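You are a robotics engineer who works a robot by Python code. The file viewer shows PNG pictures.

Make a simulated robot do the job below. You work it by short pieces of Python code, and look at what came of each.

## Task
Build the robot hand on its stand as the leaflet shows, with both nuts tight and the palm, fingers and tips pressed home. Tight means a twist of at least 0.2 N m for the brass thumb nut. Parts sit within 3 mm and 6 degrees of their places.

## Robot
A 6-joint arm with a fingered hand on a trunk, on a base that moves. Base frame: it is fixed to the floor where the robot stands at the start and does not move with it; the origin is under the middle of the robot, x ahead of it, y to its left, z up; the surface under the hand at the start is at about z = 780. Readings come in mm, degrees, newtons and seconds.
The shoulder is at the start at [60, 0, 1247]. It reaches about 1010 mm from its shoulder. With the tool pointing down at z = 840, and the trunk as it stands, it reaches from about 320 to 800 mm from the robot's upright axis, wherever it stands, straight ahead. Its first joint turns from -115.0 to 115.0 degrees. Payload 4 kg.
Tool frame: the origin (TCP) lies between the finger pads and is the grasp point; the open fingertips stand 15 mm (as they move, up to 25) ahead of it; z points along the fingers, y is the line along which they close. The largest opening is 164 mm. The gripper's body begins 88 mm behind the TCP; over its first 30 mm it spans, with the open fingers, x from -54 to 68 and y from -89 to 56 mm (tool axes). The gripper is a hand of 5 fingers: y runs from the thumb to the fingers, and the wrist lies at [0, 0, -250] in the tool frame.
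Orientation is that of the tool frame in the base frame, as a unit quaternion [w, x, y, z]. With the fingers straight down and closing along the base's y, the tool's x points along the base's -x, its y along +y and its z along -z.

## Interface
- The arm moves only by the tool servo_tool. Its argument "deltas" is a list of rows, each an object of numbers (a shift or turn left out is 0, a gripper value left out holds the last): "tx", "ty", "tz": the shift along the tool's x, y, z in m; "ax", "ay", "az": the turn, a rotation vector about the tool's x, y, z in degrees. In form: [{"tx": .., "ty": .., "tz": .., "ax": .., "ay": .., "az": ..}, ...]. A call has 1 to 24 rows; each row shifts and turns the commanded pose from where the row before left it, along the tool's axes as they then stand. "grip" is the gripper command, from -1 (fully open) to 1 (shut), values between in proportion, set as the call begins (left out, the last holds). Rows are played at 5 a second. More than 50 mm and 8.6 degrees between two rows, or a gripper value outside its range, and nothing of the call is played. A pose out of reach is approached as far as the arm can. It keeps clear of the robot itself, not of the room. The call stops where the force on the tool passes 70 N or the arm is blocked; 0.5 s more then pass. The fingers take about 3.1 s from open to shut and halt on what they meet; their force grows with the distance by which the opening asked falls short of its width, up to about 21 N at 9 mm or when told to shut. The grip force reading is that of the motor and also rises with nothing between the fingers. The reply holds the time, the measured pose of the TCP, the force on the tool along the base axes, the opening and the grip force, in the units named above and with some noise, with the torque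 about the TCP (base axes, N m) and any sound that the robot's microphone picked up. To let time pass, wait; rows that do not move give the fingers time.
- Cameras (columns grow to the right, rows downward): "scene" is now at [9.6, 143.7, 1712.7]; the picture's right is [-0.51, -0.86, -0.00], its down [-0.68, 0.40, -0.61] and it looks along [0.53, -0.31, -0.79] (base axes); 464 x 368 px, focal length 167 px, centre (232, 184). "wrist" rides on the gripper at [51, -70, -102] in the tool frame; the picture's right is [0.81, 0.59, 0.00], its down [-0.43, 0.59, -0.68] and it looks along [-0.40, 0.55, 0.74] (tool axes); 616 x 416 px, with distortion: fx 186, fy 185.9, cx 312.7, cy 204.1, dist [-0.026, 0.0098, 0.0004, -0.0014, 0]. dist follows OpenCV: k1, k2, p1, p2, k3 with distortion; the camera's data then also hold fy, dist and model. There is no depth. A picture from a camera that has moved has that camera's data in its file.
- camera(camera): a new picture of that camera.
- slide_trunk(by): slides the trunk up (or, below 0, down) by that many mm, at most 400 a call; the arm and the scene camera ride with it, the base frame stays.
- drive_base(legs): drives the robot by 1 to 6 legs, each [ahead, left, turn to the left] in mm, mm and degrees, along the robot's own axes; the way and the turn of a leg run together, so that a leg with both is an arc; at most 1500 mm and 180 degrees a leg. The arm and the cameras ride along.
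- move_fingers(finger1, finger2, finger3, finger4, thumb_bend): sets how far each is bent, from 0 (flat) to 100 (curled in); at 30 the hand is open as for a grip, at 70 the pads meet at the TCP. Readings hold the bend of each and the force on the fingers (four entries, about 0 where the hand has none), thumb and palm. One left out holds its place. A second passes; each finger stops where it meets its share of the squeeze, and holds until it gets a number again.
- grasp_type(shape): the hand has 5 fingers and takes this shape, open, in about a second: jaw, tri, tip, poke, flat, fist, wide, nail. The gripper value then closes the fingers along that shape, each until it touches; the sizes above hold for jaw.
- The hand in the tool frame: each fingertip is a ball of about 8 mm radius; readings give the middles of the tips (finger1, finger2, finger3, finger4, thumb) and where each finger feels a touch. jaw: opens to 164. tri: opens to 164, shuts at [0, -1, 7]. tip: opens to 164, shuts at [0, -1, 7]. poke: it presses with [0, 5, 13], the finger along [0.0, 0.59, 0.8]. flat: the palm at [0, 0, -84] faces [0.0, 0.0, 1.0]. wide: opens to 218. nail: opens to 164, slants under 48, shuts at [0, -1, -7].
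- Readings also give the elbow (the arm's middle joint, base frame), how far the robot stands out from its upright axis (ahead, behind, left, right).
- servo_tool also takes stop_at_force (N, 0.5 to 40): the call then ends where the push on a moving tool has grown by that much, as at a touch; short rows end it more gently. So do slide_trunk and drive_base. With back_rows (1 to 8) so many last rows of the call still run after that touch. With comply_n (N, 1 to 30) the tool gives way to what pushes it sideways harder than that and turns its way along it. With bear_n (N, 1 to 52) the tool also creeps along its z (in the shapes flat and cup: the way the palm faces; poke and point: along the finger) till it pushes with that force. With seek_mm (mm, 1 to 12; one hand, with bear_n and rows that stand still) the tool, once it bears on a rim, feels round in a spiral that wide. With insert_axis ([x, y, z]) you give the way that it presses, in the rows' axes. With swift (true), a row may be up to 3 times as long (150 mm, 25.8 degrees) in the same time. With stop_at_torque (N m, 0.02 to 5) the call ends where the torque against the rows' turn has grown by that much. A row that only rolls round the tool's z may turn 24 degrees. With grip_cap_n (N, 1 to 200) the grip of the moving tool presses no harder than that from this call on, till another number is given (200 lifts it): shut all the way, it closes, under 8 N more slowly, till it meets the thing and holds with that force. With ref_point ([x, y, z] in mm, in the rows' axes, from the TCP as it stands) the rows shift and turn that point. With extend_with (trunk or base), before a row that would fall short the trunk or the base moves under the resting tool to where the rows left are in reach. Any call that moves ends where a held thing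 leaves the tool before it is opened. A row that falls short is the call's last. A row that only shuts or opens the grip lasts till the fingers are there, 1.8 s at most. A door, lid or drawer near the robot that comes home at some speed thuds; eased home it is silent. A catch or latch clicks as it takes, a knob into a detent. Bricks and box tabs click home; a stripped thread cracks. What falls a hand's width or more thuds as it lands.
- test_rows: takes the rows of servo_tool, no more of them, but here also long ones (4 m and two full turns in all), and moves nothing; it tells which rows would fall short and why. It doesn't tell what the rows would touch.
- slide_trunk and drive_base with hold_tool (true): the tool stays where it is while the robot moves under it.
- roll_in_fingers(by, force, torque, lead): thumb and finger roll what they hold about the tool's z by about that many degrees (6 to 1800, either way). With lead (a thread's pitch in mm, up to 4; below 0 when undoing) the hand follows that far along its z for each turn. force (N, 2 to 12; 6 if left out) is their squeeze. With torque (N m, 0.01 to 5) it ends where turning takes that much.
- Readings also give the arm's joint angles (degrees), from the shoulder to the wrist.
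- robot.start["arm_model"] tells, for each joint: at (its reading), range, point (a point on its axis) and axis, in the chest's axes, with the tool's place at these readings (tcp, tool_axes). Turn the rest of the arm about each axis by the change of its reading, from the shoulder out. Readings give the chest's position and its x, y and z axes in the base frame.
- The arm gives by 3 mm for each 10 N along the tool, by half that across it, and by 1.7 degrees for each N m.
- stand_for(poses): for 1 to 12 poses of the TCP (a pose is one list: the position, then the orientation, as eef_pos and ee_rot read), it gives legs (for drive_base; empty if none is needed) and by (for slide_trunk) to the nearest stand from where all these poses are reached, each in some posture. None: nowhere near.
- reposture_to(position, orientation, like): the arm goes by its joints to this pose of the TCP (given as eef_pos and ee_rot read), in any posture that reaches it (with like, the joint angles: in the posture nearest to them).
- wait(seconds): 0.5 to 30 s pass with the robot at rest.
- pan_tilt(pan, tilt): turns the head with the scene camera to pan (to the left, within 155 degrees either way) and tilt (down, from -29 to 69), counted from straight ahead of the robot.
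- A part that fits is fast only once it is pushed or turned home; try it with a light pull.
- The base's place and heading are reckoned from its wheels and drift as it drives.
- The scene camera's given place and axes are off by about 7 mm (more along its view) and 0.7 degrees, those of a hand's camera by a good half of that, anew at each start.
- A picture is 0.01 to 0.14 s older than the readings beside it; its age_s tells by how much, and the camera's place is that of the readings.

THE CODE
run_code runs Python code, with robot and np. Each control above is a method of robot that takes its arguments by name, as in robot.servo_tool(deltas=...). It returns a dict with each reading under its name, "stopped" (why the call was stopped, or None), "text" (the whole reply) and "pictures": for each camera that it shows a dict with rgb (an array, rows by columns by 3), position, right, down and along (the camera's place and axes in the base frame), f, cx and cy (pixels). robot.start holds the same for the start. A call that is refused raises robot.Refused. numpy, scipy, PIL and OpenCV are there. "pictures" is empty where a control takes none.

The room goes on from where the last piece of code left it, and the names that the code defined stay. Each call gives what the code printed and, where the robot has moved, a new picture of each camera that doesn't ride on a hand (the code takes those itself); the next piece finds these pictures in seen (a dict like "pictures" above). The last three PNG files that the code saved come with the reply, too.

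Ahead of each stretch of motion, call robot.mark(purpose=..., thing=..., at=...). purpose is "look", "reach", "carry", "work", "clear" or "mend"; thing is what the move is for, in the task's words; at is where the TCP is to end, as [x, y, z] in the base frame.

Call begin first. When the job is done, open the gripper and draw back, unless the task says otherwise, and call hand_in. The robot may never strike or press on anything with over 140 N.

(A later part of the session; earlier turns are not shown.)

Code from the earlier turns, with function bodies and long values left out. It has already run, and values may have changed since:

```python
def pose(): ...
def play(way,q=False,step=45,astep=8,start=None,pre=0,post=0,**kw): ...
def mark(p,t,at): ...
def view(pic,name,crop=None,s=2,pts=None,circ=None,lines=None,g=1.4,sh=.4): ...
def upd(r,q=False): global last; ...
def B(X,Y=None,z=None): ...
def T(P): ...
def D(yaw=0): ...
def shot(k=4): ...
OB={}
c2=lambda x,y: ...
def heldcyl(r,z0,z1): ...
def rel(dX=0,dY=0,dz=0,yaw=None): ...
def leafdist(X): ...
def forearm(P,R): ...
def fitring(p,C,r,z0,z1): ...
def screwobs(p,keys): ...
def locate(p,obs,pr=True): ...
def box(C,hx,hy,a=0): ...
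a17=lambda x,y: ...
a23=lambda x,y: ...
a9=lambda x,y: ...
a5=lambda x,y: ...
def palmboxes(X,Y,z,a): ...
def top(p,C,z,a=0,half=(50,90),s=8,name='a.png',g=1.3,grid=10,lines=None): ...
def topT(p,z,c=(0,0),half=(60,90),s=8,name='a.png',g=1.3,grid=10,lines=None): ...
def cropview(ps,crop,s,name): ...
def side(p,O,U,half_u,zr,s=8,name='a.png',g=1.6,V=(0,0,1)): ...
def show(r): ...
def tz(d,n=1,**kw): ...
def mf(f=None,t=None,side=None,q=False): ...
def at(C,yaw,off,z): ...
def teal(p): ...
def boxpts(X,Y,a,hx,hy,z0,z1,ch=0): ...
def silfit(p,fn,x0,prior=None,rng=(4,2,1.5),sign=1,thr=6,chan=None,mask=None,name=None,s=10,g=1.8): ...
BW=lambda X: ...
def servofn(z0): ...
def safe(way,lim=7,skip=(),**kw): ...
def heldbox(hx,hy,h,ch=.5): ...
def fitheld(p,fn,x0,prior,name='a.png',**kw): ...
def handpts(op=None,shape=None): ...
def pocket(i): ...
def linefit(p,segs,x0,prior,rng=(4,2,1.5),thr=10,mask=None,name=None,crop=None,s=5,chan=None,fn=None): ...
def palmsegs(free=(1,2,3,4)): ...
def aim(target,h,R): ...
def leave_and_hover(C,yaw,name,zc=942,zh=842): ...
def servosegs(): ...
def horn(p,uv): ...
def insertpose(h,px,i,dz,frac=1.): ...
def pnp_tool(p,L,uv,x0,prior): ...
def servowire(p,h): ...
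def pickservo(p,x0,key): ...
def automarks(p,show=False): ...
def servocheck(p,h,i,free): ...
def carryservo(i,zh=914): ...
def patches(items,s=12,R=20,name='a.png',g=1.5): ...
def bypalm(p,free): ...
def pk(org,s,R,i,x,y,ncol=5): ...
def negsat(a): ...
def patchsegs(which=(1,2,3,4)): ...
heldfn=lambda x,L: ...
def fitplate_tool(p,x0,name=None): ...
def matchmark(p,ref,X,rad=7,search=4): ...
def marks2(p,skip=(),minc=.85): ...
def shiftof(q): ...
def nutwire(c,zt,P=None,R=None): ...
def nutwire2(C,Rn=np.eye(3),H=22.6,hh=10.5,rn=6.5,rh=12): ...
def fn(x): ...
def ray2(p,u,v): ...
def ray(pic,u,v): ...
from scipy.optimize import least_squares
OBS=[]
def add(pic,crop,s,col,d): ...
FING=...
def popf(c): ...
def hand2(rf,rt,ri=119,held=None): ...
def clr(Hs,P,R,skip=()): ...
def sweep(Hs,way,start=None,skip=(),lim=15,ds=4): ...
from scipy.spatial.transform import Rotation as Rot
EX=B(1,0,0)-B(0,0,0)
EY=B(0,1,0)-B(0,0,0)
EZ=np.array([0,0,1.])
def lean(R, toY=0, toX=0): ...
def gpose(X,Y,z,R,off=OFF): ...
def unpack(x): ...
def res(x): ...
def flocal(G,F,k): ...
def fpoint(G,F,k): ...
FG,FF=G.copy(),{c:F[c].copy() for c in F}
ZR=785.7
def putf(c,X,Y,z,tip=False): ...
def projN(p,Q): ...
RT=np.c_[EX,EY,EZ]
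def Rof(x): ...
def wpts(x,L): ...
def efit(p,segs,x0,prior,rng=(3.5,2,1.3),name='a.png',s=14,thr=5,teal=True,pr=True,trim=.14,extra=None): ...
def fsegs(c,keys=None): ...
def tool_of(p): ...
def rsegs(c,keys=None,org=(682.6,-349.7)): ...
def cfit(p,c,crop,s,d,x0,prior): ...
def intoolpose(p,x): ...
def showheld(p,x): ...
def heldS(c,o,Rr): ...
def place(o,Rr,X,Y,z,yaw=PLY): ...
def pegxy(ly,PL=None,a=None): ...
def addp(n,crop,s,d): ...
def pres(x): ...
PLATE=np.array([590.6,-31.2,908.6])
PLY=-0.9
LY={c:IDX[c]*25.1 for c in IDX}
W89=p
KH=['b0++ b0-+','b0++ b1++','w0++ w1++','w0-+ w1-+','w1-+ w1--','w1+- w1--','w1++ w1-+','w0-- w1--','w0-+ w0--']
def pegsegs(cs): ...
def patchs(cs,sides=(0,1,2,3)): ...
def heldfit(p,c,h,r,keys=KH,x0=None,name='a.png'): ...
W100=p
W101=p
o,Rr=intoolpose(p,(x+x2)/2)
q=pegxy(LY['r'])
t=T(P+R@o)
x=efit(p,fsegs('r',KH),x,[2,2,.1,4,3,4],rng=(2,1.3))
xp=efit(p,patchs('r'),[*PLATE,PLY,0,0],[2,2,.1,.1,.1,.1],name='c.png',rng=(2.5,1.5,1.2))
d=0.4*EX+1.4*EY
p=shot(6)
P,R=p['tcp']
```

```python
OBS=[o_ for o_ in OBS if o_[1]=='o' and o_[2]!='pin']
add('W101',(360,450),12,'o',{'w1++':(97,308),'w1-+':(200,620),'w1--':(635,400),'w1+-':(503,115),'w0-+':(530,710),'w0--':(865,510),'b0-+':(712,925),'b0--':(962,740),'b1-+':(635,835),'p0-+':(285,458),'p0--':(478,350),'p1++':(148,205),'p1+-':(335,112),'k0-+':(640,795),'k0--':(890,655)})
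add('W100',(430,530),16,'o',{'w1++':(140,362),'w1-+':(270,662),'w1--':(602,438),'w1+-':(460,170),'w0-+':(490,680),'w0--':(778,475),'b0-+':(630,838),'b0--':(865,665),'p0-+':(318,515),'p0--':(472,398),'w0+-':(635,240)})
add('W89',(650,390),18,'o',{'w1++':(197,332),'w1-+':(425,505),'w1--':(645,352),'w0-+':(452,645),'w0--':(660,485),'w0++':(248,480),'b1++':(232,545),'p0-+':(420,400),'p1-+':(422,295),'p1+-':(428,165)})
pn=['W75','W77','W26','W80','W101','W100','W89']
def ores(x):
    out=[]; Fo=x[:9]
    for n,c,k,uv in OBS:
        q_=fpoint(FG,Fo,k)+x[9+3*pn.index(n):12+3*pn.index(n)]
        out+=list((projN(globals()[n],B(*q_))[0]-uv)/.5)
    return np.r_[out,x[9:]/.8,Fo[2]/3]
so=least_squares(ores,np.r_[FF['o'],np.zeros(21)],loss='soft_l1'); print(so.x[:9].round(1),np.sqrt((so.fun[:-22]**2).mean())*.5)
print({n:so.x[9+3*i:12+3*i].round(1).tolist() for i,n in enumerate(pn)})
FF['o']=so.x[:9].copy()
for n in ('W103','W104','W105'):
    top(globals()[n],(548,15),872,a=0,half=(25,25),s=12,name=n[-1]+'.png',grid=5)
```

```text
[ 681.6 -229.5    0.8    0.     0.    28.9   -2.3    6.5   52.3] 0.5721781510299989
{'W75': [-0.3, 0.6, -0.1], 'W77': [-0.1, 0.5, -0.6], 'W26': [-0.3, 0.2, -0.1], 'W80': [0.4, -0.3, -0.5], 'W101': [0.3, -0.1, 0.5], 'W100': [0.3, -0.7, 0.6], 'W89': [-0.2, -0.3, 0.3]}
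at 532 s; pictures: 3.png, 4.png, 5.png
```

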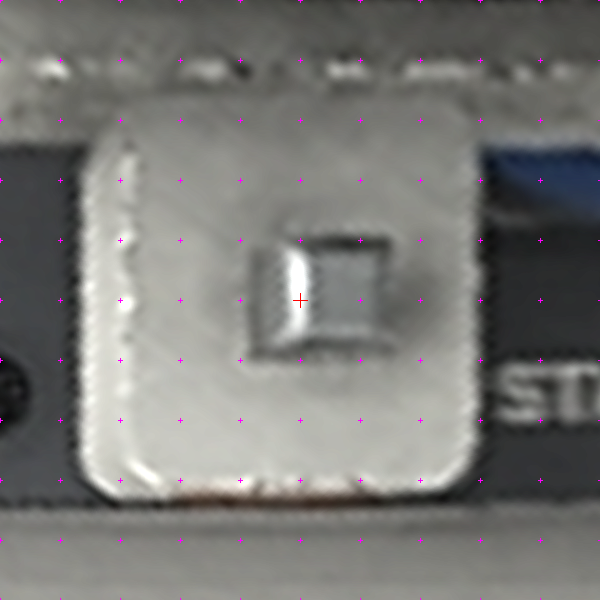

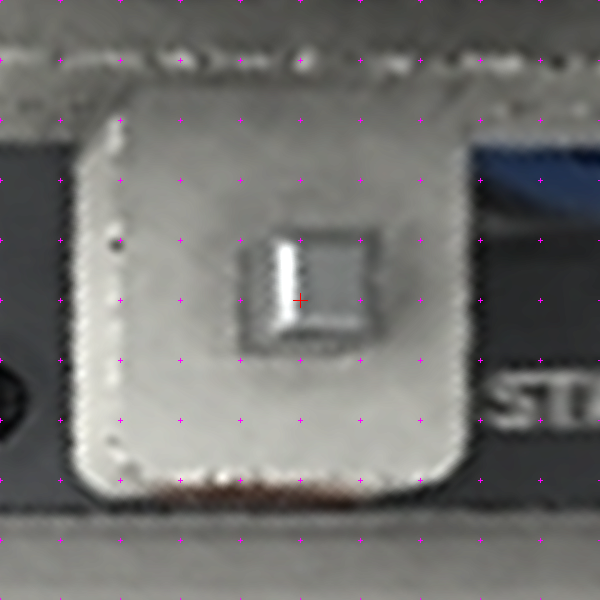

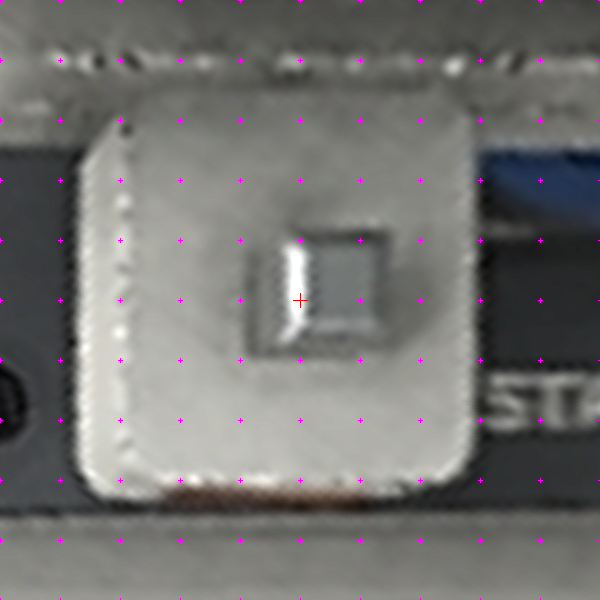

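```python
FING['o'].update(X=681.6,Y=-229.5,hp=28.9,ht=52.3,tx=-2.3,ty=6.5); putf('o',681.6,-229.5,ZR)
TP=np.array([547.7,15.2,872.0])
def opose(X,Y,z,h,toY,toX,yo=-5.0):
    t=max(0,(h-28.9)/23.4); R=lean(lean(D(90),toY),0,toX)
    return gpose(X-2.3*t,Y+6.5*t,z+h,R,np.array([0,yo,6.5]))
OB['palm']=(591.0,-31,850,908.6,25.5,75,-.7)
for h,toY in ((42,15.5),(11,0)):
  for toX in (0,-6,-12,-20,-28):
    Pg,Rg=opose(*TP,h,toY,toX)
    print(h,toX,T(Pg).round(0),'closed',sweep(hand2(11.5,20,112),[(Pg,Rg)],start=(Pg+25*EZ,Rg),lim=14,skip=('Fo',)),'\n      open',sweep(hand2(22,34,112),[(Pg,Rg)],start=(Pg+45*EZ,Rg),lim=14,skip=('Fo',)),forearm(Pg+40*EZ,Rg))
    Pg,Rg=opose(681.6,-229.5,ZR,h,toY,toX)
    print('      rack',sweep(hand2(22,34,116),[(Pg,Rg)],start=(Pg+45*EZ,Rg),lim=25,skip=('Fo',)),forearm(Pg,Rg))
```

```text
42 0 [546.  25. 919.] closed {'palm/f3': 3.6, 'nutL/f3': 10.6, 'palm/th': 12.9} 
      open {'palm/f3': -2.6, 'nutL/f3': 9.9} (276, [-19.0, 20.0, 0.0, 139.0, -31.0, 30.0, -43.0], 0.0)
      rack {} (49, [17.0, 51.0, 0.0, 109.0, -44.0, 21.0, -65.0], 0.0)
42 -6 [546.  25. 919.] closed {'palm/f3': 4.0, 'nutL/f3': 12.3, 'palm/th': 13.2, 'Fr/f4': 14.0} 
      open {'palm/f3': -2.2, 'nutL/f3': 10.4, 'Fr/f4': 14.0} (279, [-20.0, 18.0, 0.0, 143.0, -43.0, 25.0, -29.0], 0.0)
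      rack {'leaflet/cam': 19.1} (29, [18.0, 49.0, 0.0, 114.0, -63.0, 15.0, -46.0], 0.0)
42 -12 [545.  25. 919.] closed {'palm/f3': 4.0, 'Fr/f4': 12.2, 'palm/th': 13.6} 
      open {'palm/f3': -2.4, 'nutL/f3': 10.9, 'Fr/f4': 12.2} (283, [-22.0, 17.0, 0.0, 147.0, -61.0, 22.0, -8.0], 0.0)
      rack {'leaflet/cam': 11.3, 'leaflet/body': 16.1, 'strutA/cam': 24.9} (11, [19.0, 48.0, 0.0, 118.0, -102.0, 11.0, -7.0], 0.0)
42 -20 [545.  25. 919.] closed {'palm/f3': 3.9, 'Fr/f4': 11.1, 'palm/th': 14.0} 
      open {'palm/f3': -1.8, 'Fr/f4': 11.1, 'nutL/f3': 11.3} (288, [-25.0, 17.0, 0.0, 151.0, -89.0, 22.0, 25.0], 0.0)
      rack {'leaflet/body': -0.9, 'leaflet/cam': 3.3, 'strutA/cam': 15.2, 'foot/f1': 18.9, 'rack/f2': 23.7} (-4, [20.0, 48.0, 0.0, 122.0, -151.0, 16.0, 43.0], 0.0)
42 -28 [544.  25. 918.] closed {'palm/f3': 4.2} 
      open {'palm/f3': -0.5, 'nutL/f3': 11.3} (295, [-28.0, 18.0, 0.0, 155.0, -111.0, 29.0, 52.0], 0.0)
      rack {'leaflet/body': -10.0, 'leaflet/cam': -2.1, 'foot/f1': 3.4, 'strutA/cam': 11.9, 'nutR/body': 20.3, 'rack/f2': 22.4} (-5, [22.0, 50.0, 0.0, 126.0, -170.0, 27.0, 62.0], 0.0)
11 0 [548.  20. 890.] closed {'palm/f3': -8.3, 'Fr/f4': -4.8, 'Fy/f4': 1.4, 'tpeg/th': 1.5, 'tpeg/f3': 1.7, 'tblock/f2': 2.0, 'tblock/f3': 2.0, 'tpeg/f2': 2.1, 'tblock/th': 2.1, 'nutL/f3': 2.7, 'Fr/body': 3.4, 'Fy/body': 5.2, 'palm/th': 7.1, 'Fg/th': 13.6, 'Fy/th': 13.7} 
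      open {'palm/f3': -9.1, 'Fr/f4': -4.8, 'Fy/f4': 1.4, 'Fr/body': 3.4, 'nutL/f3': 3.7, 'Fy/body': 5.2, 'tblock/f2': 5.8, 'tblock/f3': 6.0, 'palm/th': 7.0, 'tblock/th': 9.2, 'tpeg/f3': 11.6, 'tpeg/f2': 12.2, 'Fg/th': 13.2, 'Fy/th': 13.8} (203, [-7.0, 23.0, 0.0, 141.0, 0.0, 16.0, -84.0], 0.0)
      rack {'rack/f2': 2.9, 'rack/f3': 2.9, 'rack/th': 3.1, 'foot/f1': 19.4, 'strutA/f1': 25.0} (21, [25.0, 55.0, 0.0, 103.0, 0.0, 22.0, -115.0], 0.0)
11 -6 [547.  20. 889.] closed {'Fr/f4': -8.9, 'palm/f3': -5.0, 'Fy/f4': -1.5, 'tblock/f2': 1.3, 'tpeg/th': 1.5, 'tpeg/f3': 1.9, 'tpeg/f2': 2.0, 'tblock/th': 2.1, 'tblock/f3': 2.7, 'nutL/f3': 6.0, 'palm/th': 9.5, 'Fr/body': 11.9, 'Fy/body': 13.5} 
      open {'Fr/f4': -8.9, 'palm/f3': -7.5, 'Fy/f4': -1.5, 'tblock/f2': 4.8, 'nutL/f3': 6.1, 'tblock/f3': 7.0, 'tblock/th': 9.2, 'palm/th': 9.3, 'tpeg/f3': 11.7, 'Fr/body': 11.9, 'tpeg/f2': 12.1, 'Fy/body': 13.5} (207, [-7.0, 21.0, 0.0, 145.0, -5.0, 8.0, -78.0], 0.0)
      rack {'rack/f2': 1.5, 'rack/th': 3.1, 'rack/f3': 4.2, 'foot/f1': 7.8, 'leaflet/body': 12.7, 'strutA/cam': 13.0, 'strutA/f1': 25.0} (-2, [26.0, 54.0, 0.0, 107.0, 11.0, 14.0, -127.0], 0.0)
11 -12 [546.  20. 889.] closed {'Fr/f4': -11.2, 'Fy/f4': -3.9, 'palm/f3': -1.7, 'tblock/f2': 0.6, 'tpeg/th': 1.5, 'tpeg/f2': 1.9, 'tpeg/f3': 2.0, 'tblock/th': 2.1, 'tblock/f3': 3.4, 'palm/th': 9.4, 'nutL/f3': 9.7} 
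      open {'Fr/f4': -11.2, 'palm/f3': -5.5, 'Fy/f4': -3.9, 'tblock/f2': 4.0, 'tblock/f3': 8.1, 'nutL/f3': 8.9, 'tblock/th': 9.2, 'palm/th': 9.3, 'tpeg/f3': 11.9, 'tpeg/f2': 12.0} (212, [-8.0, 20.0, 0.0, 149.0, -127.0, 2.0, 44.0], 0.0)
      rack {'leaflet/body': -15.1, 'foot/f1': -3.9, 'strutA/cam': -0.4, 'rack/f2': 0.2, 'rack/th': 3.1, 'rack/f3': 5.5, 'strutA/f1': 25.0} (-27, [27.0, 53.0, 0.0, 111.0, -132.0, -7.0, 15.0], 0.0)
11 -20 [545.  20. 889.] closed {'Fr/f4': -10.7, 'Fy/f4': -6.6, 'tblock/f2': -0.3, 'tpeg/th': 1.5, 'tpeg/f2': 1.8, 'tblock/th': 2.1, 'tpeg/f3': 2.3, 'palm/f3': 2.6, 'tblock/f3': 4.3, 'palm/th': 9.4} 
      open {'Fr/f4': -10.7, 'Fy/f4': -6.6, 'palm/f3': -2.4, 'tblock/f2': 2.9, 'tblock/th': 9.2, 'palm/th': 9.3, 'tblock/f3': 9.5, 'tpeg/f2': 11.8, 'nutL/f3': 12.0, 'tpeg/f3': 12.2} (221, [-9.0, 20.0, 0.0, 154.0, 12.0, -15.0, -93.0], 0.0)
      rack {'leaflet/body': -52.2, 'strutA/cam': -15.3, 'foot/f1': -11.1, 'rack/f2': -1.6, 'rack/th': 3.1, 'rack/f3': 7.3, 'strutA/f1': 25.0} (-60, [29.0, 53.0, 0.0, 116.0, -57.0, -12.0, -61.0], 0.0)
11 -28 [545.  20. 889.] closed {'Fr/f4': -8.7, 'Fy/f4': -8.1, 'tblock/f2': -1.1, 'tpeg/th': 1.6, 'tpeg/f2': 1.7, 'tblock/th': 2.1, 'tpeg/f3': 2.6, 'palm/f3': 3.7, 'tblock/f3': 5.2, 'palm/th': 9.4} 
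      open {'Fr/f4': -8.7, 'Fy/f4': -8.1, 'palm/f3': -1.5, 'tblock/f2': 2.1, 'tblock/th': 9.2, 'palm/th': 9.3, 'tblock/f3': 10.9, 'tpeg/f2': 11.5, 'tpeg/f3': 12.5, 'nutL/f3': 12.9} (230, [-11.0, 23.0, 0.0, 158.0, 10.0, -29.0, -89.0], 0.0)
      rack {'leaflet/body': -60.3, 'strutA/cam': -26.5, 'foot/f1': -11.7, 'rack/f2': -3.2, 'rack/th': 3.1, 'rack/f3': 8.9, 'strutA/body': 15.6, 'strutA/f1': 25.0} (-65, [32.0, 54.0, 0.0, 119.0, -40.0, -23.0, -81.0], 0.0)
at 532 s; pictures: none, as the robot has not moved
```

```python
mark('clear','red finger',B(597,6,1015))
r=mf(63.5,58,side=0); print(r['fingertips'])
P,R=pose()
Pg,Rg=opose(681.6,-229.5,ZR,44,15.5,0)
Ph=Pg-Rg[:,2]*50
way=[(P+78*EZ,R,30),(B(700,-20,1020),D(35)),(B(718,-120,965),lean(D(85),10)),(Ph+25*EZ+12*EX+10*EY,Rg),(Ph,Rg,20)]
tp=np.array(r['fingertips']); ri=np.hypot(*tp[0,:2]); Hs=hand2(np.hypot(*tp[1,:2]),-tp[4,1],ri)
print(T(Pg),T(Ph),sweep(Hs,way,lim=30))
print(sweep(Hs,[(Pg,Rg)],start=way[-1][:2],lim=15))
for w in way: print(forearm(*w[:2]))
```

```text
t 533.1 stop  T [597.2   5.6 937.8] yaw -0.7 tilt [ 1.1 -1.1] F [-1.2 -0.1  0.7] M [0.0, 0.02, -0.03] op 97.3 ff [0.0, 0.0, 0.1, 0.0, 0.0, 0.0]
   bend [5.0, 64.0, 64.0, 3.0, 57.0] tips [[11.8, 16.5, 6.3], [-13.8, 17.0, 6.6], [-0.6, -34.8, 6.6]] touch []
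[[111.9, -36.2, -10.6], [11.8, 16.5, 6.3], [-13.8, 17.0, 6.6], [-110.9, -36.8, -10.1], [-0.6, -34.8, 6.6]]
[ 680.1 -218.8  834.6] [ 680.1 -205.4  882.8] {'Fr/th': 3.5, 'Fr/f2': 5.3, 'Fr/f3': 5.8, 'Fy/f3': 5.9, 'nutL/f2': 8.7, 'Fy/th': 11.2, 'Fb/f4': 12.8, 'Fg/f1': 13.6, 'palm/th': 13.7, 'palm/f2': 13.9, 'Fg/f4': 14.1, 'Fy/f1': 14.2, 'palm/f3': 14.3, 'nutR/f4': 16.7, 'Fg/f3': 21.8, 'nutL/th': 22.2, 'Fy/f2': 22.3, 'Fb/f1': 22.7, 'leaflet/cam': 25.4, 'nutL/f3': 27.0, 'Fy/f4': 27.8, 'Fo/f2': 29.0, 'Fo/f3': 29.3, 'Fr/f1': 29.4}
{'Fo/f2': 3.3, 'Fo/f3': 3.4, 'Fo/th': 11.3}
(246, [-4.0, 12.0, 0.0, 135.0, -2.0, 32.0, 7.0], 0.0)
(250, [0.0, 24.0, 0.0, 115.0, 0.0, 41.0, -35.0], 0.0)
(185, [7.0, 34.0, 0.0, 111.0, -17.0, 36.0, -78.0], 0.0)
(103, [13.0, 40.0, 0.0, 112.0, -34.0, 28.0, -73.0], 0.0)
(76, [15.0, 43.0, 0.0, 113.0, -38.0, 25.0, -70.0], 0.0)
at 533 s; pictures: scene
```

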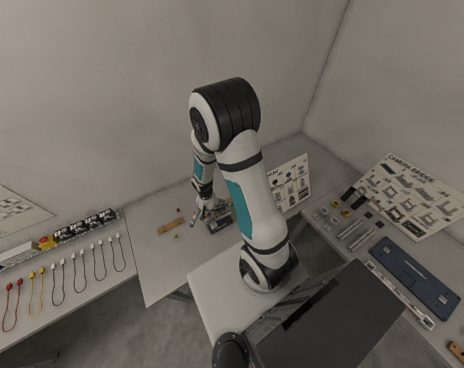

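```python
way=[(P+30*EZ-1.5*EX,R,30),(P+82*EZ-2*EX,R,30),(B(705,-20,1028),D(35)),(B(728,-120,985),lean(D(85),10)),(Ph+25*EZ+14*EX+10*EY,Rg),(Ph+1.5*EY,Rg,20)]
print(sweep(Hs,way,lim=22))
mark('reach','thumb',Pg)
r=play(way,post=1)
p=shot(6); W106=p; view(p,'b.png')
KO=['b0-+ b0--','b0-- b0+-','b0-+ b1-+','b0+- b1+-','k0-+ k0--','w0-+ w0--','w0-+ w1-+','w0+- w1+-','w1++ w1-+','w1++ w1+-']
x=efit(p,fsegs('o',KO),[681.6,-229.5,ZR,.8,0,0],[3,3,.1,4,.5,.5])
```

```text
{'Fr/f2': 4.8, 'Fy/f3': 4.9, 'Fr/th': 5.0, 'Fr/f3': 5.1, 'nutL/f2': 8.7, 'Fy/th': 12.2, 'Fb/f4': 12.8, 'palm/th': 13.7, 'palm/f2': 13.9, 'Fg/f4': 14.1, 'palm/f3': 14.3, 'nutR/f4': 16.7, 'Fg/f3': 21.8, 'Fy/f2': 21.8}
t 537.9 stop  T [ 679.1 -204.   883.3] yaw 89.8 tilt [  0.2 -15.1] F [0.4 1.2 0.2] M [-0.02, 0.0, 0.03] op 97.3 ff [0.0, 0.0, 0.0, 0.0, 0.0, 0.1]
fit [682.13, -230.24, 785.71, -0.54, -0.82, 0.11] n 60 rms 0.52
at 538 s; pictures: scene, b.png, a.png
```

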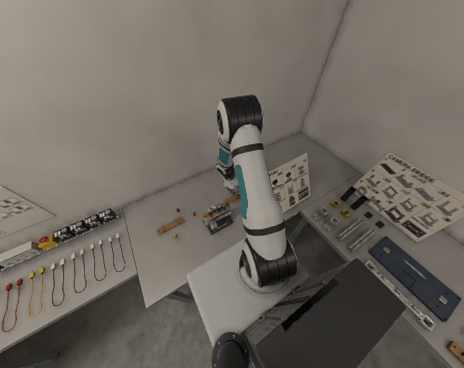

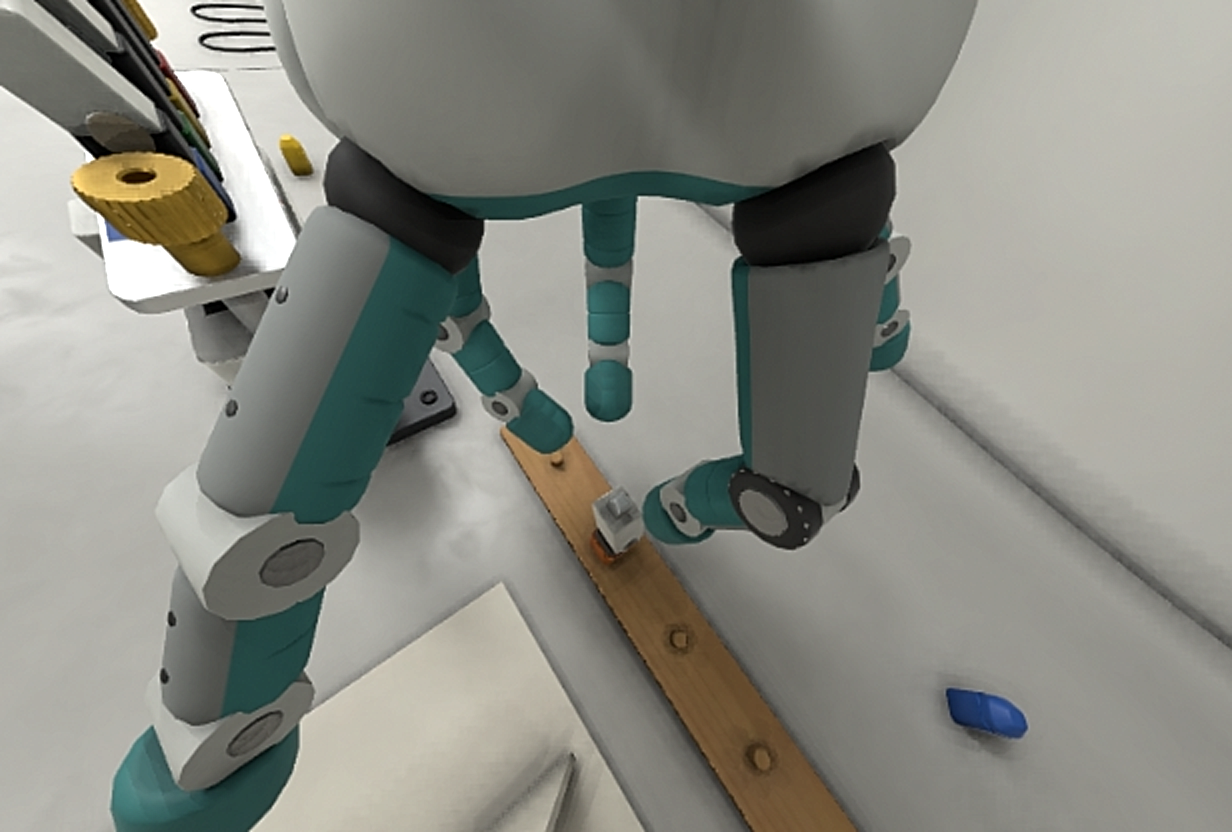

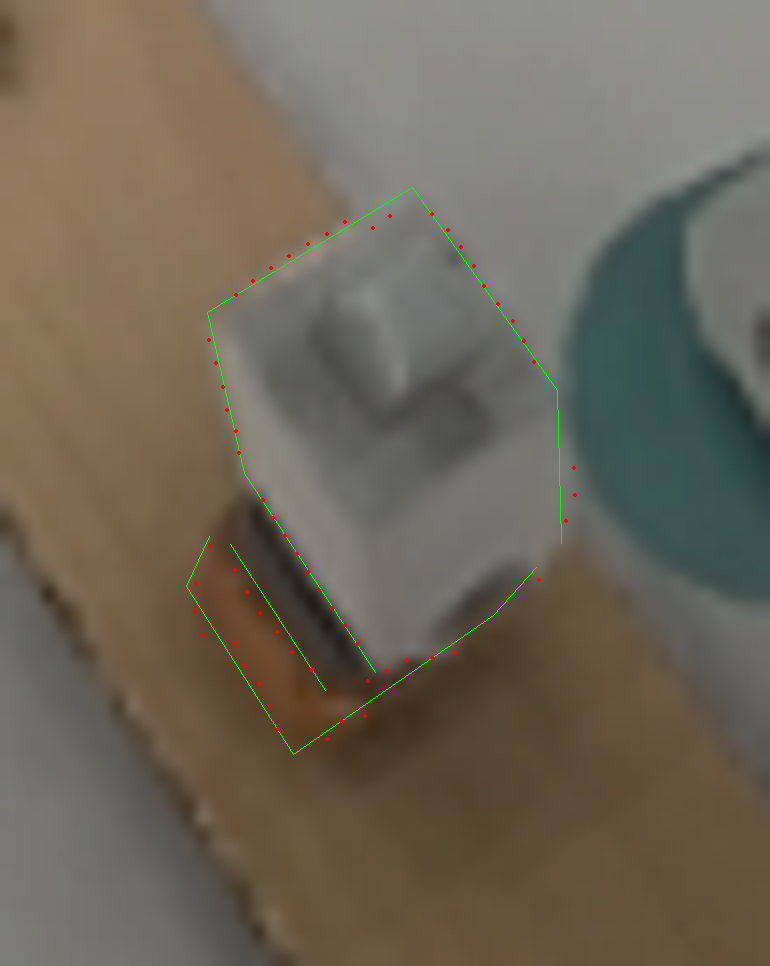

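```python
Pg,Rg=opose(682.0,-229.7,ZR,44,15.5,0)
r=play([(Pg-Rg[:,2]*15+1*Rg[:,1],Rg,10),(Pg,Rg,6)],stop_at_force=3,post=1)
print(T(Pg),r['fingertips'])
p=shot(6); W107=p; view(p,'b.png',crop=(520,340,740,560),s=10)
KO=['b0-+ b0--','b0-+ b1-+','k0-+ k0--','w0-+ w0--','w0-+ w1-+','w0+- w1+-','w1++ w1-+','w1++ w1+-']
x=efit(p,fsegs('o',KO),[682,-229.7,ZR+.3,.5,0,0],[3,3,.03,4,.5,.5])
P,R=p['tcp']; print('link point in tool',R.T@(wpts(x,[-1.5,4.2,44])[0]-P))
```

```text
t 540.9 stop  T [ 681.3 -218.2  834.8] yaw 90.1 tilt [ -0.2 -15.4] F [0.4 0.1 0.5] M [-0.01, 0.0, -0.01] op 97.3 ff [0.1, 0.0, 0.0, 0.0, 0.1, 0.0]
[ 680.5 -219.   834.6] [[111.9, -36.2, -10.6], [12.7, 18.0, 6.2], [-12.6, 18.5, 6.6], [-110.9, -36.8, -10.1], [-0.6, -34.8, 6.6]]
fit [681.84, -229.65, 786.0, -0.7, -0.12, -0.05] n 65 rms 0.34
link point in tool [ 0.9 -5.5  6.5]
at 541 s; pictures: scene, b.png, a.png
```

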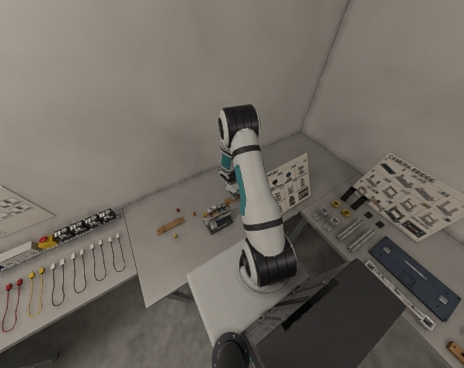

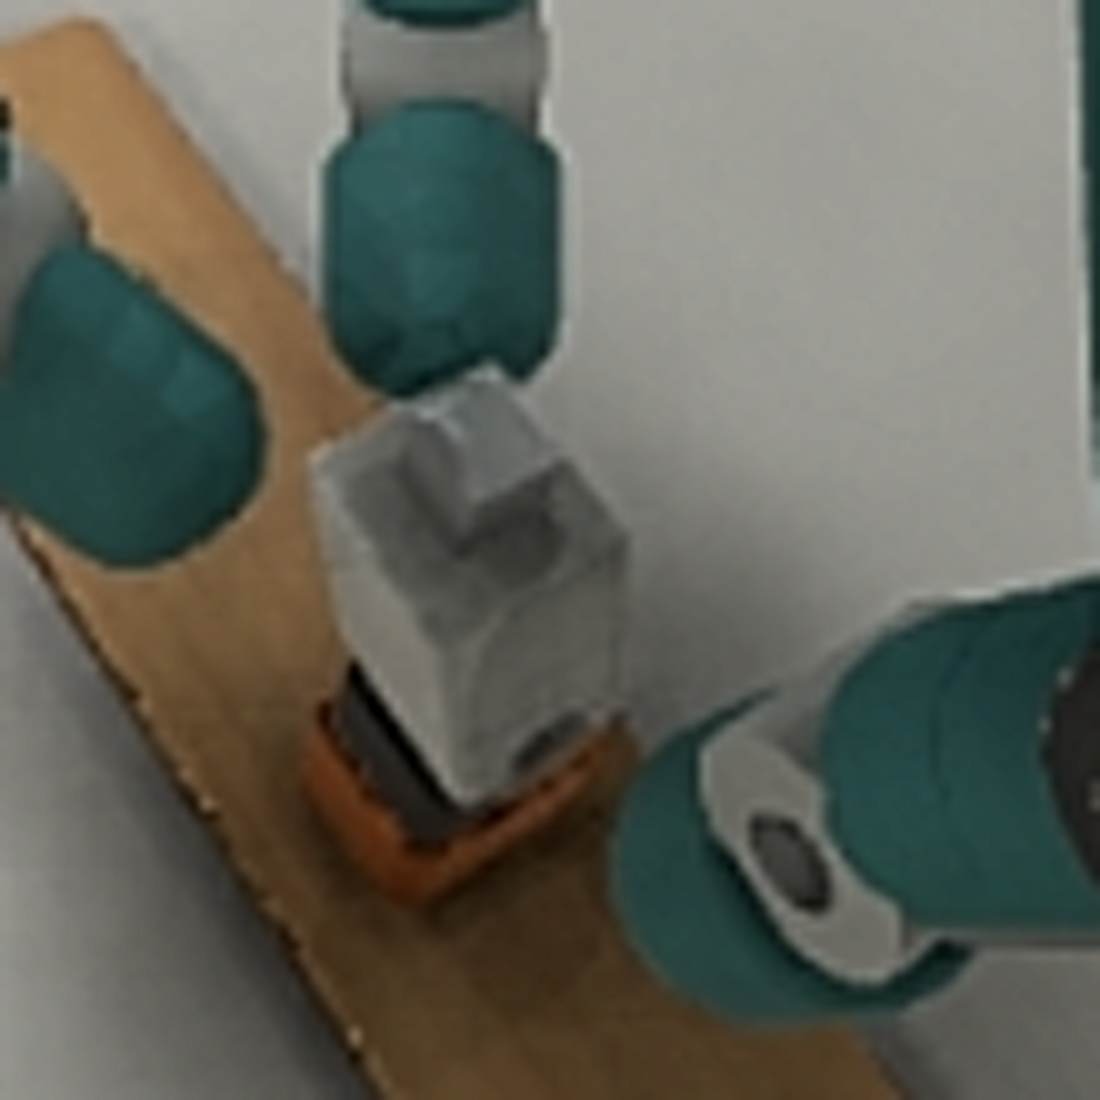

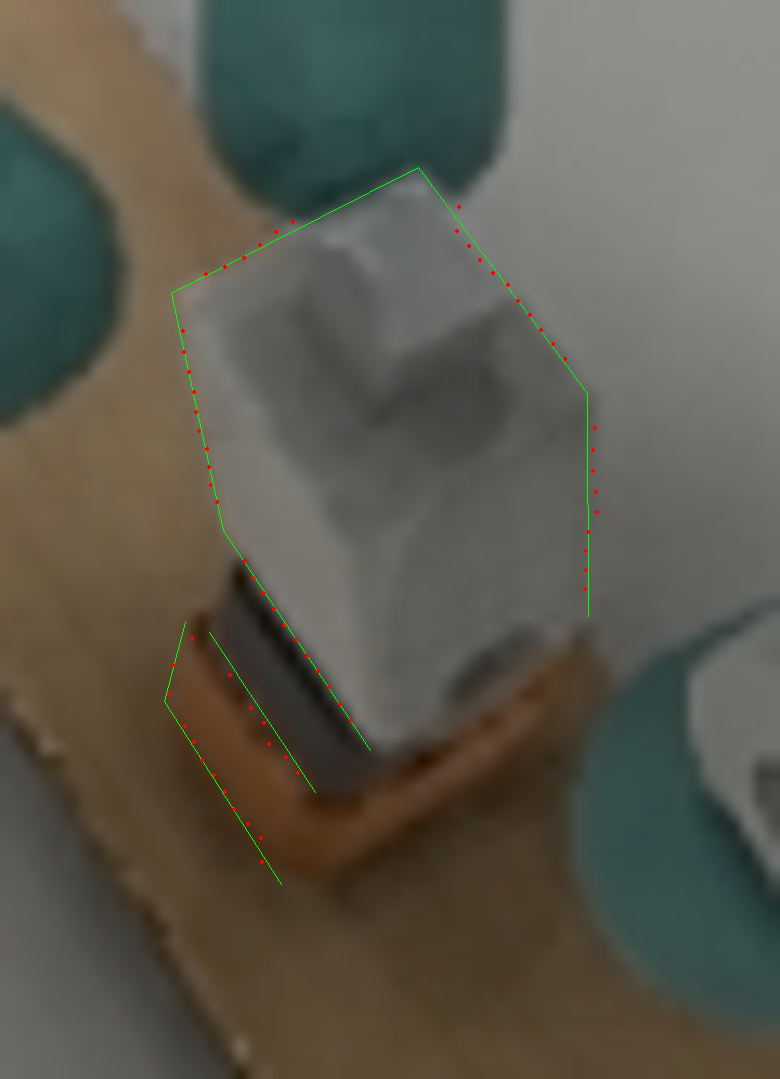

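```python
Pq,Rq=opose(*TP,44,15.5,0)
print(sweep(hand2(11,20,93),[(Pq,Rq)],start=(Pq+25*EZ,Rq),lim=20,skip=('Fo',)))
r=robot.servo_tool(deltas=[{'tx':0.0009,'ty':-0.0006}]+[{}]*5,grip=1,grip_cap_n=12); upd(r); print(r['fingertips'],r['gripper_force'])
mark('carry','thumb',Pq)
P,R=pose(); Pgrip=P
r=play([(P+16*EZ,R,5.5),(P+50*EZ+8*EX+10*EY,R,25)])
print(r['fingertips'],r['gripper_force'],[l for l in r['text'].split('\n') if 'touch' in l])
p=shot(6); W108=p; view(p,'b.png',crop=(520,340,740,560),s=10)
```

```text
{'palm/f3': 5.0, 'Fr/f4': 8.8, 'nutL/f3': 11.1, 'palm/th': 14.0, 'palm/f4': 14.8, 'Fy/th': 15.1, 'Fr/th': 17.0, 'palm/f2': 18.0}
Traceback (most recent call last):
  File "code202", line 3, in <module>
    r=robot.servo_tool(deltas=[{'tx':0.0009,'ty':-0.0006}]+[{}]*5,grip=1,grip_cap_n=12); upd(r); print(r['fingertips'],r['gripper_force'])
                                                                                         ~~~^^^
  File "code21", line 5, in upd
    if not q: show(r)
              ~~~~^^^
  File "code66", line 5, in show
    P,R=pose();tl=np.degrees(T(R[:,2])[:2])
        ~~~~^^
  File "code5", line 31, in pose
    def pose(): return np.array(last['eef_pos'],float),Rq(last['ee_rot'])
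                                                       ~~^^^^^^^^^^^^^^^^
TypeError: 'numpy.ndarray' object is not callable
at 543 s; pictures: scene
```

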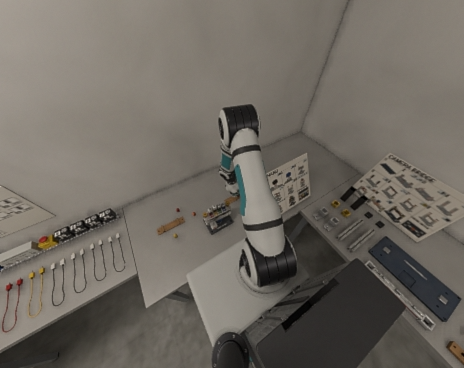

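```python
Pq_,Rq_=Pq,Rq
def Rq(q_): return Rot.from_quat([q_[1],q_[2],q_[3],q_[0]]).as_matrix()
show(r); print(r['fingertips'],r['gripper_force'])
mark('carry','thumb',Pq_)
P,R=pose(); Pgrip=P
r=play([(P+16*EZ,R,5.5),(P+50*EZ+8*EX+10*EY,R,25)])
print(r['fingertips'],r['gripper_force'],[l for l in r['text'].split('\n') if 'touch' in l])
p=shot(6); W108=p; view(p,'b.png',crop=(520,340,740,560),s=10)
```

```text
t 542.6 stop  T [ 680.9 -218.3  835.1] yaw 90.2 tilt [ -0.2 -15.4] F [ 0.4 -0.3 -0.5] M [0.0, -0.01, 0.01] op 11.1 ff [0.0, 6.9, 10.7, 0.1, 11.2, 0.1]
[[109.0, -34.0, -6.5], [7.1, 8.0, 7.3], [-5.0, 6.6, 8.6], [-107.9, -34.4, -6.9], [0.3, -21.1, 6.3]] 12.0
t 544.1 stop  T [ 688.3 -209.2  886.2] yaw 90.1 tilt [ -0.2 -15.4] F [-0.2 -0.4  0.3] M [0.02, 0.02, 0.0] op 11.0 ff [0.0, 7.5, 11.9, 0.0, 12.8, 0.0]
[[89.5, -28.7, 4.9], [7.1, 8.0, 7.3], [-5.0, 6.6, 8.6], [-88.8, -29.6, 4.4], [0.3, -21.1, 6.3]] 12.2 ['touch: [-, [3.5, 3.9, 6.7], [-4.3, 3.4, 9.0], -, [0.2, -15.2, 7.0]]']
at 544 s; pictures: scene, b.png
```

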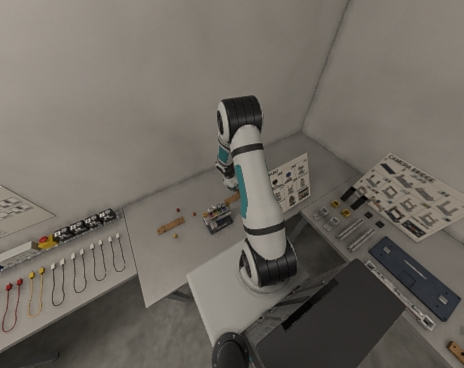

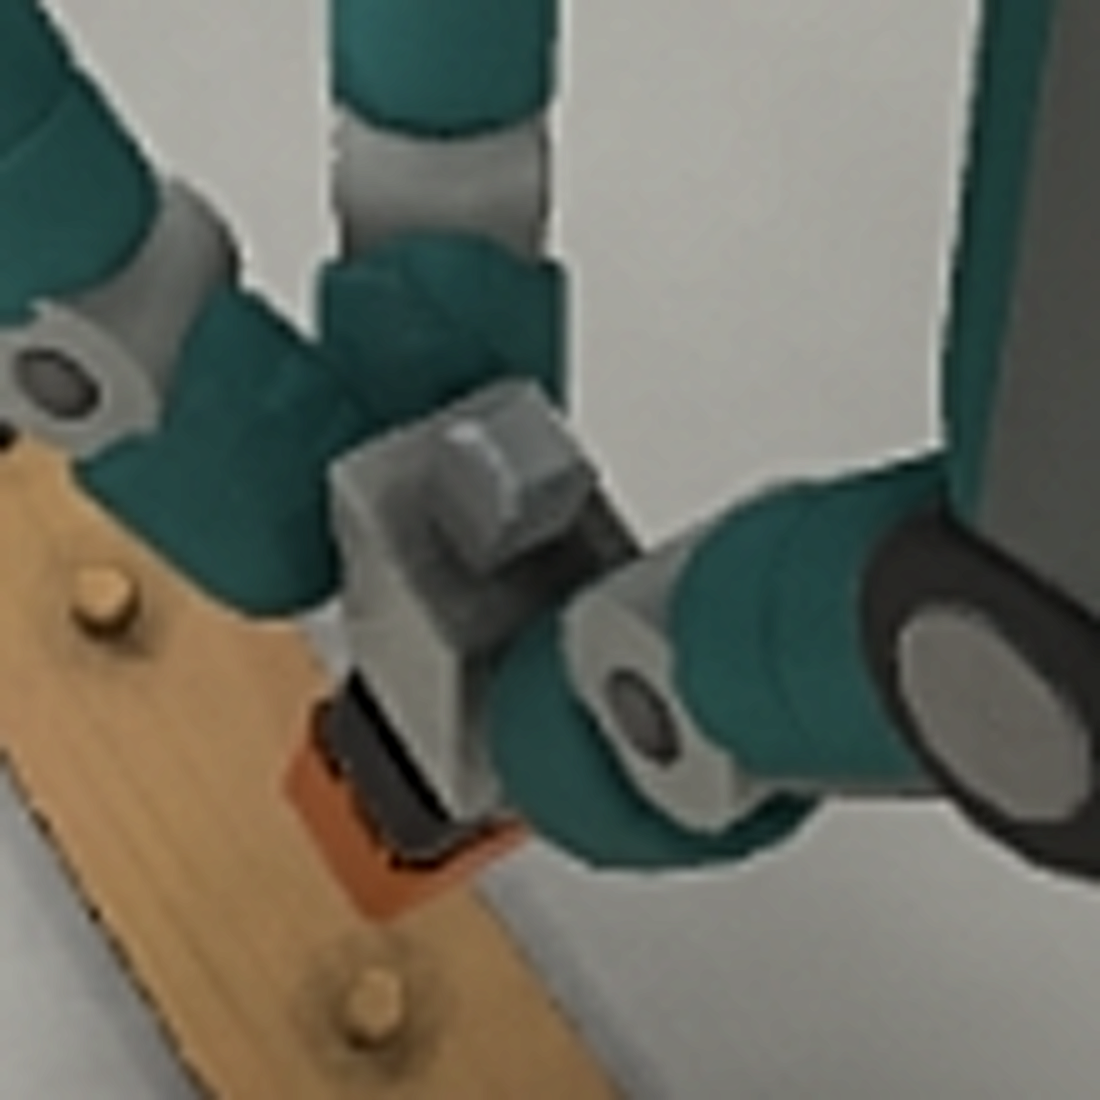

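```python
P,R=p['tcp']
xg=np.array([681.84,-229.65,786.0,0,0,0]); Pw,Rw=W107['tcp']; og=Rw.T@(B(*xg[:3])-Pw); print(og)
t=T(P+R@og)
x=cfit(p,'o',(520,340),10,{'w1-+':(328,467),'w1--':(458,657),'w0-+':(353,668),'w0--':(458,822),'b0-+':(280,785),'b0--':(378,927),'b1-+':(315,712),'b1--':(405,880),'k0--':(415,862),'p1-+':(455,430),'p1--':(513,505),'p1+-':(590,465),'p1++':(535,385),'p0--':(485,575)},[*t,0,0,0],[4,4,1.,6,6,6])
KOH=['b0-+ b0--','b0-+ b1-+','b0-- b0+-','k0-+ k0--','w0-+ w0--','w1-+ w1--','w0-- w1--','w0-+ w1-+','w1++ w1-+']
x2=efit(p,fsegs('o',KOH),x,[2,2,.2,4,4,4],rng=(2,1.3))
for xx in (x,x2): print('link in tool',(R.T@(wpts(xx,[-1.5,4.2,44])[0]-P)).round(2), intoolpose(p,xx)[0])
```

```text
[-0.7  2.1 50.1]
cfit [686.98, -221.92, 837.62, -0.87, 1.12, 3.09] 0.48
fit [686.21, -221.77, 837.62, -2.06, 1.21, 3.62] n 54 rms 0.38
link in tool [ 0.4 -7.8  6.8] [ 1.2  0.8 50.2]
link in tool [ 0.7 -7.7  6.8] [ 1.9  1.  50.2]
at 544 s; pictures: a.png
```

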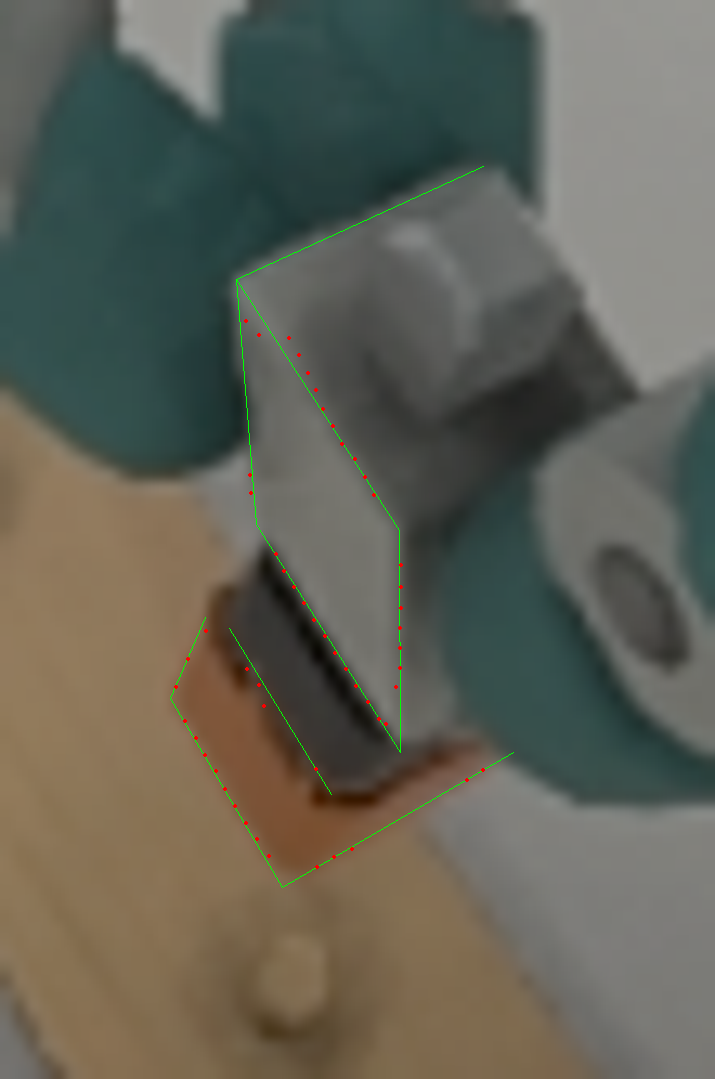

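```python
_,Rr=intoolpose(p,(x+x2)/2); o=np.array([1.3,1.2,50.6])
popf('o')
Ph,Rh=place(o,Rr,TP[0],TP[1],887.5,yaw=-0.6)
Hh=hand2(10,21,94,heldS('o',o,Rr))
wayA=[(B(730,-150,950),R),(B(745,20,985),R),(B(660,125,985),Rh),(B(555,85,975),Rh),(Ph+22*EZ+10*EY-3*EX,Rh,25),(Ph,Rh,10)]
wayB=[(B(725,-150,960),R),(B(680,-20,1060),R),(B(600,40,1050),Rh),(B(540,35,1000),Rh),(Ph+22*EZ+3*EY-3*EX,Rh,25),(Ph,Rh,10)]
for w_ in (wayA,wayB):
    print(T(Ph),sweep(Hh,w_,lim=28))
    for w in w_: print('   ',forearm(*w[:2]))
print(sweep(Hh,[(Ph-15.5*EZ,Rh)],start=(Ph,Rh),lim=14))
```

```text
[546.1  28.6 936.3] {'tpeg/held': 6.5, 'palm/held': 7.9, 'palm/f3': 14.9, 'tblock/held': 15.5, 'nutL/f3': 15.5, 'Fr/f4': 17.3, 'Fy/th': 18.5, 'Fr/th': 18.8, 'nutL/held': 20.0, 'palm/f2': 22.9, 'Fr/held': 23.7, 'palm/th': 24.9, 'Fy/f4': 25.9, 'Fr/f3': 26.0}
    (176, [7.0, 38.0, 0.0, 108.0, -27.0, 36.0, -75.0], 0.0)
    (317, [-12.0, 36.0, 0.0, 104.0, -21.0, 46.0, -63.0], 0.0)
    (383, [-27.0, 30.0, 0.0, 116.0, -25.0, 42.0, -44.0], 0.0)
    (341, [-29.0, 20.0, 0.0, 136.0, -30.0, 34.0, -35.0], 0.0)
    (294, [-23.0, 20.0, 0.0, 141.0, -37.0, 28.0, -33.0], 0.0)
    (275, [-21.0, 24.0, 0.0, 140.0, -43.0, 25.0, -29.0], 0.0)
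[546.1  28.6 936.3] {'Fr/held': 4.7, 'tpeg/held': 6.5, 'palm/held': 7.9, 'palm/f3': 14.9, 'tblock/held': 15.5, 'nutL/f3': 15.5, 'Fr/f4': 17.3, 'Fy/th': 18.5, 'Fr/th': 18.8, 'palm/f2': 22.9, 'palm/th': 24.9, 'Fy/held': 25.3, 'Fy/f4': 25.9, 'nutL/held': 26.0, 'Fr/f3': 26.0}
    (179, [7.0, 36.0, 0.0, 109.0, -27.0, 36.0, -75.0], 0.0)
    (309, [-8.0, 19.0, 0.0, 117.0, -21.0, 48.0, -67.0], 0.0)
    (338, [-20.0, 11.0, 0.0, 132.0, -25.0, 43.0, -51.0], 0.0)
    (310, [-23.0, 12.0, 0.0, 142.0, -31.0, 34.0, -40.0], 0.0)
    (287, [-22.0, 19.0, 0.0, 141.0, -38.0, 28.0, -33.0], 0.0)
    (275, [-21.0, 24.0, 0.0, 140.0, -43.0, 25.0, -29.0], 0.0)
{'tpeg/held': -4.8, 'tblock/held': 0.0, 'palm/f3': 5.7, 'palm/held': 7.9, 'Fr/f4': 8.7}
at 544 s; pictures: none, as the robot has not moved
```

```python
wayA=[(B(730,-140,960),R),(B(735,10,1005),R),(B(650,105,1005),Rh),(B(556,75,985),Rh),(Ph+22*EZ+10*EY-3*EX,Rh,25),(Ph,Rh,10)]
cl=sweep(Hh,wayA,lim=28); print(cl)
assert min(v for k,v in cl.items() if not k.startswith(('tpeg','palm/held')))>12
r=play(wayA,post=1)
print(r['fingertips'])
p=shot(6); W109=p; view(p,'b.png',crop=(460,340,760,640),s=7); view(p,'c.png')
P,R=p['tcp']; t=T(P+R@o); e=Rot.from_matrix(RT.T@R@Rr).as_euler('zyx',degrees=True)
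x=efit(p,fsegs('o',KOH),[*t,e[0],e[2],e[1]],[1,1,.1,4,3,4],rng=(2,1.3)); print(t,e)
```

```text
{'tpeg/held': 6.5, 'palm/held': 7.9, 'palm/f3': 14.9, 'nutL/held': 15.4, 'tblock/held': 15.5, 'nutL/f3': 15.5, 'Fr/f4': 17.3, 'Fy/th': 18.5, 'Fr/th': 18.8, 'palm/f2': 22.9, 'Fr/held': 23.7, 'palm/th': 24.9, 'Fy/f4': 25.9, 'Fr/f3': 26.0}
t 548.1 stop  T [544.8  28.6 935.2] yaw 90.0 tilt [  3.  -16.8] F [-0.6 -0.1  0.4] M [0.01, 0.0, 0.0] op 11.0 ff [0.0, 8.1, 14.0, 0.1, 14.7, 0.0]
[[89.4, -29.0, 5.0], [5.6, 7.8, 7.0], [-5.8, 6.6, 7.7], [-88.8, -29.6, 4.4], [0.3, -21.1, 6.3]]
fit [546.02, 15.01, 886.47, -0.44, -0.14, 0.5] n 65 rms 0.5
[546.1  14.9 886.5] [-0.6  0.3 -0.3]
at 548 s; pictures: scene, b.png, c.png, a.png
```

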